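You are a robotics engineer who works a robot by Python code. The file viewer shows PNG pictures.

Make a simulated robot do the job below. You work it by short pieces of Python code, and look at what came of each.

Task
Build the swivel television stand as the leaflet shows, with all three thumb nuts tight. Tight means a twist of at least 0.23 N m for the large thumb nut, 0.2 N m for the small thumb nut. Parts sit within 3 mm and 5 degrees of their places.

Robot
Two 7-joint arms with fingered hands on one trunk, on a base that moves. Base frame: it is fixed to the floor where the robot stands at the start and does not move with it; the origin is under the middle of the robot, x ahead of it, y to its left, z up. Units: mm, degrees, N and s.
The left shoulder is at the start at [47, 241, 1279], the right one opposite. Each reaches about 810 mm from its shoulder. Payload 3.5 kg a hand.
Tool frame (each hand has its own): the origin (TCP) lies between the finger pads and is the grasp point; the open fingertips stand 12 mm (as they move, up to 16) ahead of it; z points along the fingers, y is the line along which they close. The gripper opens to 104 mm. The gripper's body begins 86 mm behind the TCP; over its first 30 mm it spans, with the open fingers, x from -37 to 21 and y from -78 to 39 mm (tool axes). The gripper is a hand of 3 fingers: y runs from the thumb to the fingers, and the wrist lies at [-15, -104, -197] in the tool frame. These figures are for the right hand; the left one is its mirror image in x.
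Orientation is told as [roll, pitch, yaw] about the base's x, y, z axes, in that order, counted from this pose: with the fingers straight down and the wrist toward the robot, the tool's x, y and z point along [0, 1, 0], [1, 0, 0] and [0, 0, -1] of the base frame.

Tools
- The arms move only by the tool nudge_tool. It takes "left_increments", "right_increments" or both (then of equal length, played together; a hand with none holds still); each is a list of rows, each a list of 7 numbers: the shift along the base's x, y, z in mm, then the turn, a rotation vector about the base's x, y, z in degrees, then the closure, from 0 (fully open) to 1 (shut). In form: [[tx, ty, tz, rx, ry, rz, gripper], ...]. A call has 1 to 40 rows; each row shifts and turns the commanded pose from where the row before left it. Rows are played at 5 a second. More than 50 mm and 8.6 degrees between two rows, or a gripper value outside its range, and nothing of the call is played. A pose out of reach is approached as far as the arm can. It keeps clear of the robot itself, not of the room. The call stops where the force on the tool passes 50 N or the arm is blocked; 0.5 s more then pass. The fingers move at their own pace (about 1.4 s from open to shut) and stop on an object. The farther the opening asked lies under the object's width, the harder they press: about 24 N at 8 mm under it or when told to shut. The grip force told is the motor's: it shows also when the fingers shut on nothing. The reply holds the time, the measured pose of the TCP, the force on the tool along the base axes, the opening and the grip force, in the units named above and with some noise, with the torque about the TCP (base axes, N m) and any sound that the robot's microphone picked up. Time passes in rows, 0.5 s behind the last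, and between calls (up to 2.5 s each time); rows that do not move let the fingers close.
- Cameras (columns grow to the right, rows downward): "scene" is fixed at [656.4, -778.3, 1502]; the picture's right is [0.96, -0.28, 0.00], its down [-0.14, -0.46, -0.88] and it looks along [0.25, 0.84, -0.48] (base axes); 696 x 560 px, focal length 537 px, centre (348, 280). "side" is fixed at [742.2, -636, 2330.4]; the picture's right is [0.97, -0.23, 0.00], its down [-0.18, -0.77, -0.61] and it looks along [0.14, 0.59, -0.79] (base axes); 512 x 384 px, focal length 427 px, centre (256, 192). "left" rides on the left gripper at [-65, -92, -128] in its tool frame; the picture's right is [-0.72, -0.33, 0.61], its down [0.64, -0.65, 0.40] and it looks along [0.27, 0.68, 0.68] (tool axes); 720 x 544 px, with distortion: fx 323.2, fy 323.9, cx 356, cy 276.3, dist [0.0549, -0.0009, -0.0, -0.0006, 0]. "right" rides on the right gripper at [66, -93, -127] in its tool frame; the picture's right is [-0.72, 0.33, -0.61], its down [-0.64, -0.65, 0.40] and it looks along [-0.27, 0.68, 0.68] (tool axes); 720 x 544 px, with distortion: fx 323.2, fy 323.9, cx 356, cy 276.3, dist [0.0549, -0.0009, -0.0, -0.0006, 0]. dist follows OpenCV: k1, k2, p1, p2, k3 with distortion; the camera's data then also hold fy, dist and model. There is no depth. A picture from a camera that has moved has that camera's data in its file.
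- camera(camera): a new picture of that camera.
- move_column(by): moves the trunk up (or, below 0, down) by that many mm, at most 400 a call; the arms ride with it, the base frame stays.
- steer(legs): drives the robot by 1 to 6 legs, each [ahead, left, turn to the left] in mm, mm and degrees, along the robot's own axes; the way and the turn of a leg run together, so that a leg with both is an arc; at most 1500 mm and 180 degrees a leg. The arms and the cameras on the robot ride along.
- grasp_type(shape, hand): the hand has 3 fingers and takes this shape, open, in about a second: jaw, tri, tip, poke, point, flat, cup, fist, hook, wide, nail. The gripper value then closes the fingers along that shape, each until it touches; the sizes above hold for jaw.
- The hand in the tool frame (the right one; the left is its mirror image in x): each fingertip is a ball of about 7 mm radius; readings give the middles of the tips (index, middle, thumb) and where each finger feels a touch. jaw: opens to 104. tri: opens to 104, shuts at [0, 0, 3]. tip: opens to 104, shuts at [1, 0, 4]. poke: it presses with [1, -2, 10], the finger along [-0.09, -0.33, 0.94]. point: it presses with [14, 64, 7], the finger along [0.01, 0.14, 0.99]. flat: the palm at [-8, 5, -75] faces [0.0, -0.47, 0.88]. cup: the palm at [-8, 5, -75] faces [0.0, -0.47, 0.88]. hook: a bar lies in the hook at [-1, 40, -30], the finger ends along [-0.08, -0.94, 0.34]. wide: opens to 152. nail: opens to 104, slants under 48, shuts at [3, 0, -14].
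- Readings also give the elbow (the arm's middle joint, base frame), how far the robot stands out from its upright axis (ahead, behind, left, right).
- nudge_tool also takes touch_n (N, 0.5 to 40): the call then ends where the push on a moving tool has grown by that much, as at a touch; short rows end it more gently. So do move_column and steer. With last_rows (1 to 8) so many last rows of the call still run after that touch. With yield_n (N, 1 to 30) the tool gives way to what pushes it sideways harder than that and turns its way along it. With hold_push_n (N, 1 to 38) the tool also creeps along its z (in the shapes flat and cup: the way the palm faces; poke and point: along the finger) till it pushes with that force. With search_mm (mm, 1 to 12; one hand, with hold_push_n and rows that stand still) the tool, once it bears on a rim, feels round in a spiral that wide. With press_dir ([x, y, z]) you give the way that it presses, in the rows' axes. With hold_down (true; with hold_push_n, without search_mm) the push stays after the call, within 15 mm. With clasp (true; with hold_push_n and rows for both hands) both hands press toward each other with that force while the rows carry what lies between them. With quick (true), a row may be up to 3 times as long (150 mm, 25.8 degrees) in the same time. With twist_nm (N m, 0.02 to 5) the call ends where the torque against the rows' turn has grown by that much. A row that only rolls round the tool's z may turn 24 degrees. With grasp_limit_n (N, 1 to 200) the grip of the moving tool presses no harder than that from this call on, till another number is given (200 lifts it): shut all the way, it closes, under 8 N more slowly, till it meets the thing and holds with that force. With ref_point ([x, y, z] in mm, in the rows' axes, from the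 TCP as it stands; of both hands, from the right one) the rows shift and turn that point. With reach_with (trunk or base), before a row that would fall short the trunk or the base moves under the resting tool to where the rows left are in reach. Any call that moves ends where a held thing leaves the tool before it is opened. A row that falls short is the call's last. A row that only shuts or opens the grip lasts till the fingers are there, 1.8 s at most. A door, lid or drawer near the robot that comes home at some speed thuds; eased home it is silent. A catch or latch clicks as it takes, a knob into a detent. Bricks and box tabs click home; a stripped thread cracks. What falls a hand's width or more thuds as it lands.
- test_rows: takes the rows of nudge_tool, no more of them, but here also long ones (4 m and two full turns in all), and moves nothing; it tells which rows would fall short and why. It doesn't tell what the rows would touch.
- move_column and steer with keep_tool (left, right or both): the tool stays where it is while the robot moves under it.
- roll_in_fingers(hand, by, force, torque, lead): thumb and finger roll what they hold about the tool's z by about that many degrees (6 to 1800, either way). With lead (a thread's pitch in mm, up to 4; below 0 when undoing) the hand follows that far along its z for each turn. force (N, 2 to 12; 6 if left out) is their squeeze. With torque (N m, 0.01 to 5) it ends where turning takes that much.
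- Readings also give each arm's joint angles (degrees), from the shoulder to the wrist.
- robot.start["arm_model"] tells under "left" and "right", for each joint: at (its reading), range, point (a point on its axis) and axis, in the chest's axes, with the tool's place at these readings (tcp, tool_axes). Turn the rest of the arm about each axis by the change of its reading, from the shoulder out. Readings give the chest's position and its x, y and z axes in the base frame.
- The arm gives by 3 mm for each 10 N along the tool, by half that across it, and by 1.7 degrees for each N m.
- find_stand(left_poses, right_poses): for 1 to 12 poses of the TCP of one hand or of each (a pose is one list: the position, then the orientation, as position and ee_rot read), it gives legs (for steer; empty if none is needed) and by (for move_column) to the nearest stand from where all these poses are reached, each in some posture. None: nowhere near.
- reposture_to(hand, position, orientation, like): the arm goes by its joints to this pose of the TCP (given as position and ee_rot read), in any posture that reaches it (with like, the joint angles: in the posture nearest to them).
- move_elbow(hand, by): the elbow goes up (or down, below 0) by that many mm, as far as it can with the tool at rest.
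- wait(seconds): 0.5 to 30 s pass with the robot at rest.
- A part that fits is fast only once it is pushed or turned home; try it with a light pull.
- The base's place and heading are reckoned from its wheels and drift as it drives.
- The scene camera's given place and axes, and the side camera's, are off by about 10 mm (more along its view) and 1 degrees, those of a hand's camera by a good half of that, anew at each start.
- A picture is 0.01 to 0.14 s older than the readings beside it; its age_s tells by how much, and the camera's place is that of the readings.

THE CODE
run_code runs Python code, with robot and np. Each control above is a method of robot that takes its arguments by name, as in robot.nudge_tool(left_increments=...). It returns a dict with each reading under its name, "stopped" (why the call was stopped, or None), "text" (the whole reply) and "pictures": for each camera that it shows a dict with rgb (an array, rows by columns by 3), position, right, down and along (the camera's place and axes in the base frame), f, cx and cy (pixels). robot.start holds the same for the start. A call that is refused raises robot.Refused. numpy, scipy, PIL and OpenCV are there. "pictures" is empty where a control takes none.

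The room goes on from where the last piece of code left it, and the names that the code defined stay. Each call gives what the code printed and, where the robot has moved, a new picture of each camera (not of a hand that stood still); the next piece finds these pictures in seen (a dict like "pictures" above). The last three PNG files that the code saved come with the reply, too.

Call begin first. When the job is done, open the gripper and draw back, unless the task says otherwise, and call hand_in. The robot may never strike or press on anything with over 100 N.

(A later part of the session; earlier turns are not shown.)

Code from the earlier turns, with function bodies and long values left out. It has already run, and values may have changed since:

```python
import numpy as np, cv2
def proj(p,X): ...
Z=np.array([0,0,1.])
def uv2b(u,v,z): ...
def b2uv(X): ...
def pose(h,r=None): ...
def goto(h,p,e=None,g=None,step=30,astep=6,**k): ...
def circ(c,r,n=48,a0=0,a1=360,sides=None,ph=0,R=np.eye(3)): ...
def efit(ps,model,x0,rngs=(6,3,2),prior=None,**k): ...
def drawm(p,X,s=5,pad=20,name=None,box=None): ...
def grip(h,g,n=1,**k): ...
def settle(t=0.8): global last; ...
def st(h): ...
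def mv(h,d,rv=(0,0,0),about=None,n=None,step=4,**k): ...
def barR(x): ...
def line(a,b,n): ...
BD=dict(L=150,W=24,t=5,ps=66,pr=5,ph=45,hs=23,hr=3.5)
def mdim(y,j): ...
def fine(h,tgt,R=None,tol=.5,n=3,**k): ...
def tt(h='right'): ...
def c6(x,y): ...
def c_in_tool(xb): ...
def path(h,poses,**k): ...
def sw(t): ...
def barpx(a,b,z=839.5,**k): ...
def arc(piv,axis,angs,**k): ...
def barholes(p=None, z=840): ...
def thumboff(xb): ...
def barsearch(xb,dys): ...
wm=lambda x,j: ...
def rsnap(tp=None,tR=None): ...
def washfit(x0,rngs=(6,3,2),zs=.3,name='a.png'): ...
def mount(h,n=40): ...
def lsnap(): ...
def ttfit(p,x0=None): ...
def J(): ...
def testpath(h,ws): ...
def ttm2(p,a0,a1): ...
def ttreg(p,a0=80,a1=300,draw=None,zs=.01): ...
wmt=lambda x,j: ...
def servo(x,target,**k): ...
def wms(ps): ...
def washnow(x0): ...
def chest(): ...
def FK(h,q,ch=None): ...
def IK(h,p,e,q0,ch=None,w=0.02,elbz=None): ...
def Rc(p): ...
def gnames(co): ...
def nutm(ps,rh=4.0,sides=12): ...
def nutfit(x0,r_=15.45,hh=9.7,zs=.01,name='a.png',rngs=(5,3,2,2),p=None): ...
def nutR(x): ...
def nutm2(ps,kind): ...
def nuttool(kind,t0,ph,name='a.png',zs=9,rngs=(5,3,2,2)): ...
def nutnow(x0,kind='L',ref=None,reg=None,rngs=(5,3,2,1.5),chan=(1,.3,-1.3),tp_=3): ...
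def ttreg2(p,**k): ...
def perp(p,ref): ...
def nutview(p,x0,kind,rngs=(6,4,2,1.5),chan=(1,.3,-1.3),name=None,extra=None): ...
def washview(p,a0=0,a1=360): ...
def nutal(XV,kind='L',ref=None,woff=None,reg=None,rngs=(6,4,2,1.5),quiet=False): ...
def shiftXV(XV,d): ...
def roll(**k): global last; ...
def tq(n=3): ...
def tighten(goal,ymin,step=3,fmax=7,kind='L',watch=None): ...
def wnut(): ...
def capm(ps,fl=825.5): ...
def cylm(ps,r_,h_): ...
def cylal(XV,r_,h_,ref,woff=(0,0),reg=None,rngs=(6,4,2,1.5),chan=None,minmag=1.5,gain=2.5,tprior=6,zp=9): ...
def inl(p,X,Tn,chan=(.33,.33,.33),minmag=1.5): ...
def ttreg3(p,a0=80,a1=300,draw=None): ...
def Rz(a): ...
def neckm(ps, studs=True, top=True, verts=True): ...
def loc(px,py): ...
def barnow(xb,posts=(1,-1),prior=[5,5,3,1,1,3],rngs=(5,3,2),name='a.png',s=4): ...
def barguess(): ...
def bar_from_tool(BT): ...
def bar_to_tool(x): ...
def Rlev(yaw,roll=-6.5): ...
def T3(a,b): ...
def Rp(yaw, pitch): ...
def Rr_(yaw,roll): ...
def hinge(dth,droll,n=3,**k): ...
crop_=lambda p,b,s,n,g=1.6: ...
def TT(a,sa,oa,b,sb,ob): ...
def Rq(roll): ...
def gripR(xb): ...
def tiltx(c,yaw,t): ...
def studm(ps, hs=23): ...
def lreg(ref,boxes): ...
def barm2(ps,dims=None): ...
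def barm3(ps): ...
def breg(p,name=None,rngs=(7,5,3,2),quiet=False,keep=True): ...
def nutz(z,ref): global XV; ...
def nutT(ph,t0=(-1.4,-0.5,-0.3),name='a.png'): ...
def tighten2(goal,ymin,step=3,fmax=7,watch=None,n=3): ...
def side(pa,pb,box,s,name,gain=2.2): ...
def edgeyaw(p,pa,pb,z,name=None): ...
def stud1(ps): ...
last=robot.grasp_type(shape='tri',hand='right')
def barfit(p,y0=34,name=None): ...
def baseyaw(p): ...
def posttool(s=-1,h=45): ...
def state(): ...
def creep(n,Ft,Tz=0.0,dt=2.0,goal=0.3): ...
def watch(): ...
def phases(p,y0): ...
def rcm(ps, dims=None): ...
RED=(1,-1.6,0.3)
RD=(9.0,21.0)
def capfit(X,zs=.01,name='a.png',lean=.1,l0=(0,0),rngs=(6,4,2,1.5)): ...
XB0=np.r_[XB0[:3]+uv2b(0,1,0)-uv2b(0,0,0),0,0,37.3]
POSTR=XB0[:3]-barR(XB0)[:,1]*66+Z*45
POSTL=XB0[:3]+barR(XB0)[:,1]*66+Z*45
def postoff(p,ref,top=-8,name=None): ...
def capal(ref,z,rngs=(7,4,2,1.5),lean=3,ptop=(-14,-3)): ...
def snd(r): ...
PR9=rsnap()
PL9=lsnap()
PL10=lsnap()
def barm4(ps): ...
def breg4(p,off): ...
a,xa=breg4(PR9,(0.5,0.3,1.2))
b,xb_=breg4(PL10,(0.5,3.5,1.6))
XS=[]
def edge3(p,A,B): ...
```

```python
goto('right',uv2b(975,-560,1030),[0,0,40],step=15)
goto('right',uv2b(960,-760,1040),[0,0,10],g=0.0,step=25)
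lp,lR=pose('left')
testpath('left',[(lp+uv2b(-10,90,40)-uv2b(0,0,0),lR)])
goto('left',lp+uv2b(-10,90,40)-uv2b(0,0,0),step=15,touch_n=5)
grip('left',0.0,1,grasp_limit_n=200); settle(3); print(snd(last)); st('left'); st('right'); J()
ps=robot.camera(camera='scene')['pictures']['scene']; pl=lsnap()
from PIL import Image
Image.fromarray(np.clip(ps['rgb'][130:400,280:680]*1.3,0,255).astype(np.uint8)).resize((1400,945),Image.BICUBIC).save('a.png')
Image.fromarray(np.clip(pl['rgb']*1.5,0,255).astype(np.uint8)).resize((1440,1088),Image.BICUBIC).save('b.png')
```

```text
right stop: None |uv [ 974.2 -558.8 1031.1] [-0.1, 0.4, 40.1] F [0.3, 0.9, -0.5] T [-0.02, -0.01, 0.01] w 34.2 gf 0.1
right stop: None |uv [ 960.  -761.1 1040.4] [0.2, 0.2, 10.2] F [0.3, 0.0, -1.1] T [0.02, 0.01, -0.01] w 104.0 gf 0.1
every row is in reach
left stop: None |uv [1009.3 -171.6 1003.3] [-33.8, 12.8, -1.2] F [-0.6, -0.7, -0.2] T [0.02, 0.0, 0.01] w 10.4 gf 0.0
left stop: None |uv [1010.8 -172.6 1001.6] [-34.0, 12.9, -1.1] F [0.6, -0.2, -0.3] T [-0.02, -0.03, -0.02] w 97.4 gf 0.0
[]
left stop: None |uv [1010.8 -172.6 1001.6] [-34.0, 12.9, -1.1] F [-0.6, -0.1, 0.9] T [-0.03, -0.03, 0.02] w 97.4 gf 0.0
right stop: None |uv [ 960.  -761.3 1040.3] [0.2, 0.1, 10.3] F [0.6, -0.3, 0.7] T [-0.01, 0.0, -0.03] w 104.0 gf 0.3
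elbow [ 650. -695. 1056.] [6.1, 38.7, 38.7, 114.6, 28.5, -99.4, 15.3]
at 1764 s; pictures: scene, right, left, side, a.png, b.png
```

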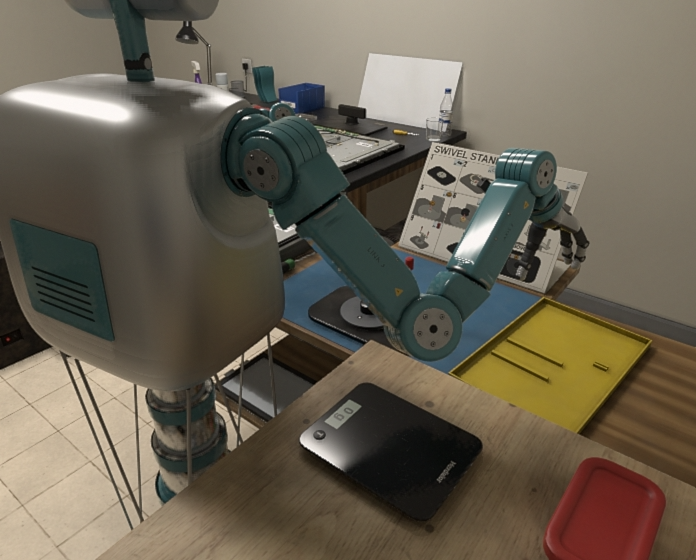

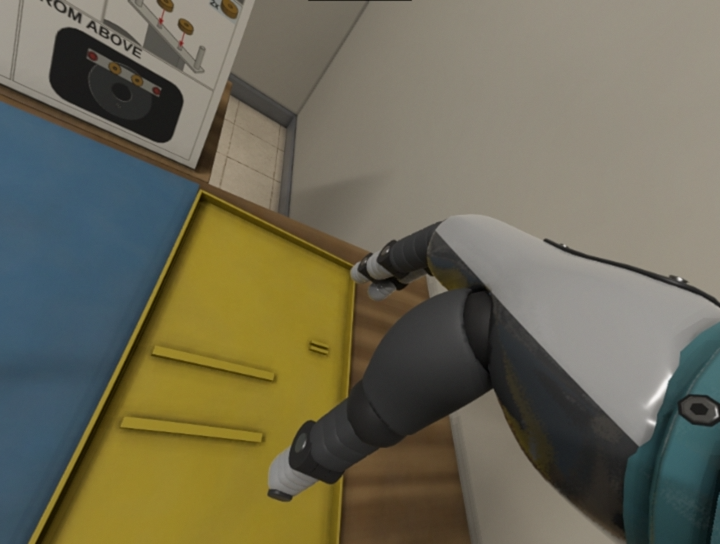

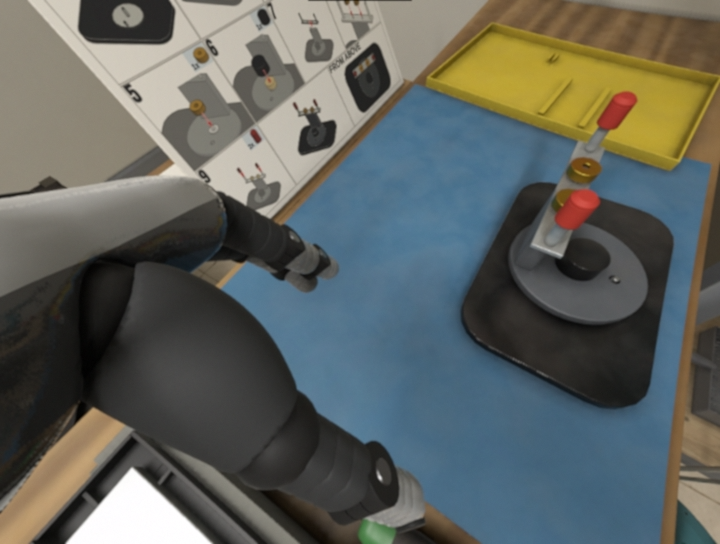

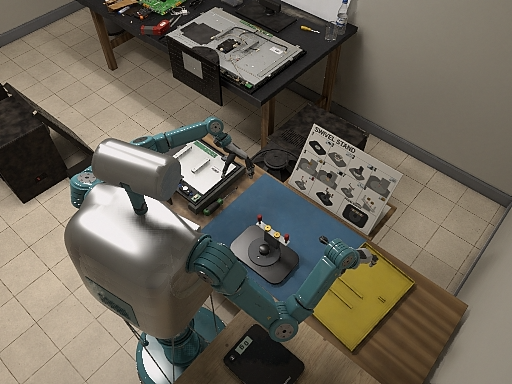

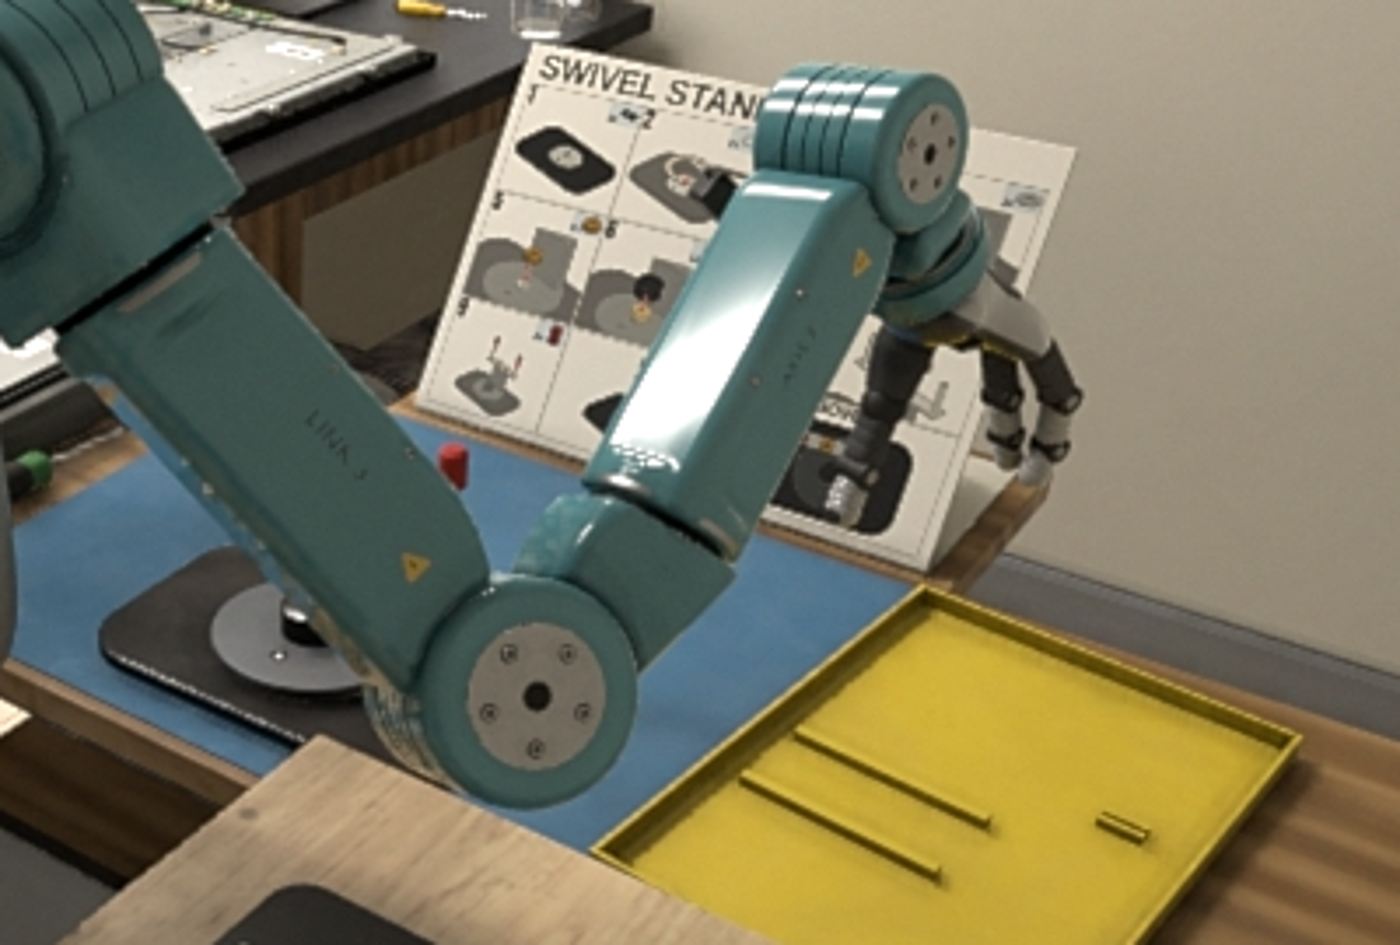

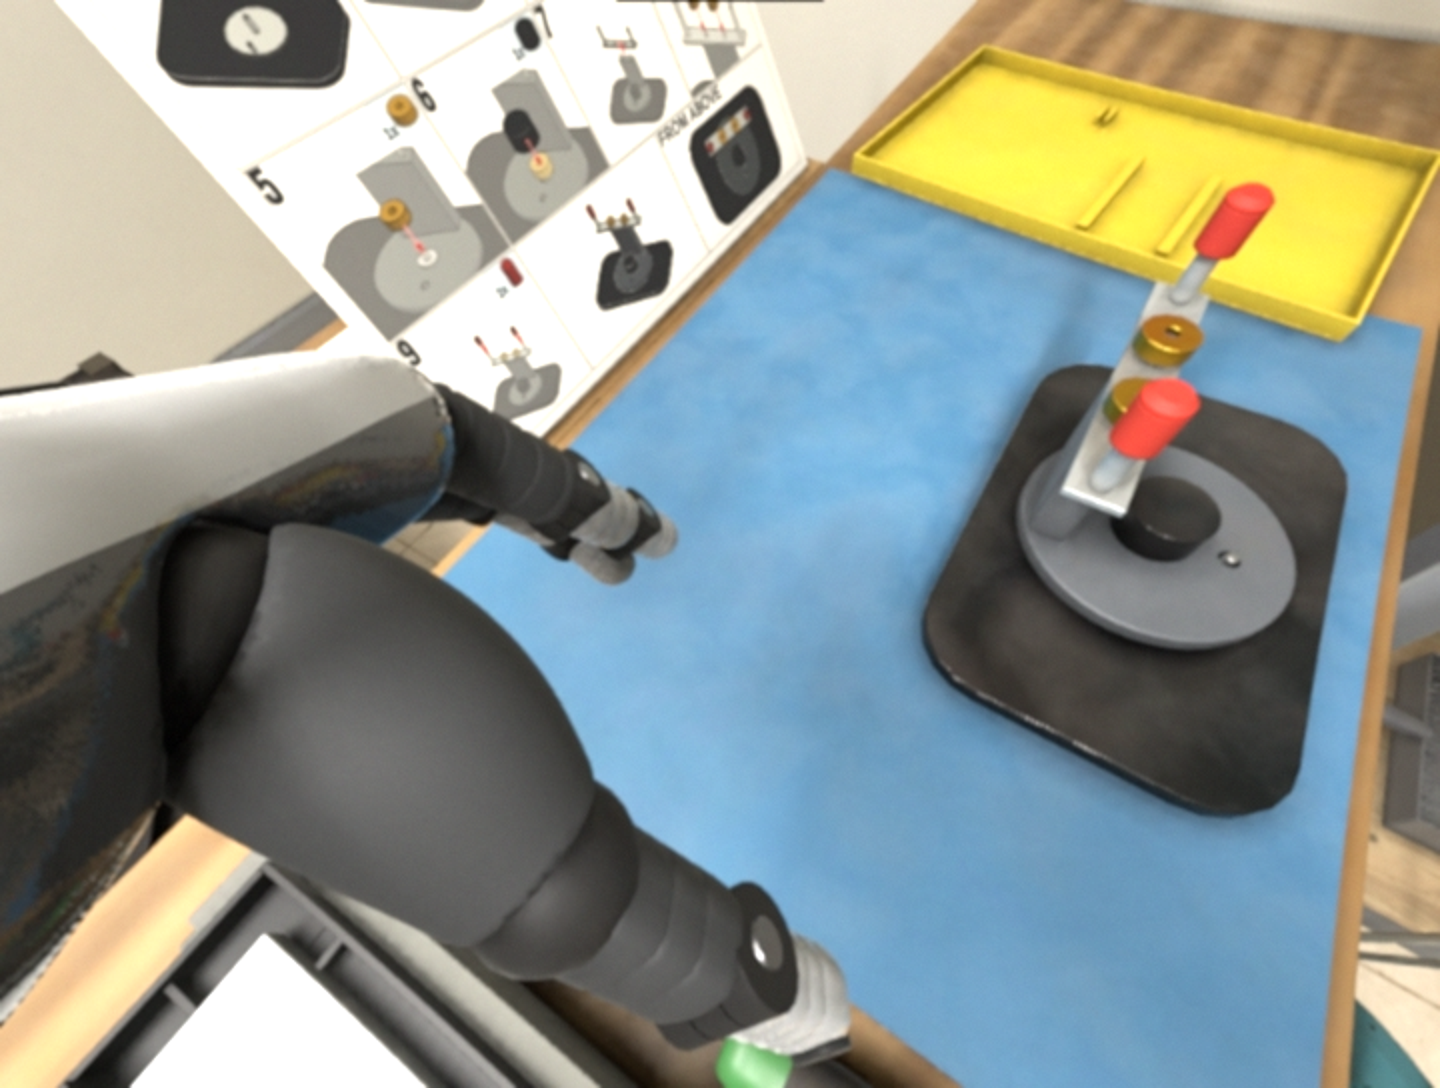

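Request:
hand_in()

```text
Handed in.
```

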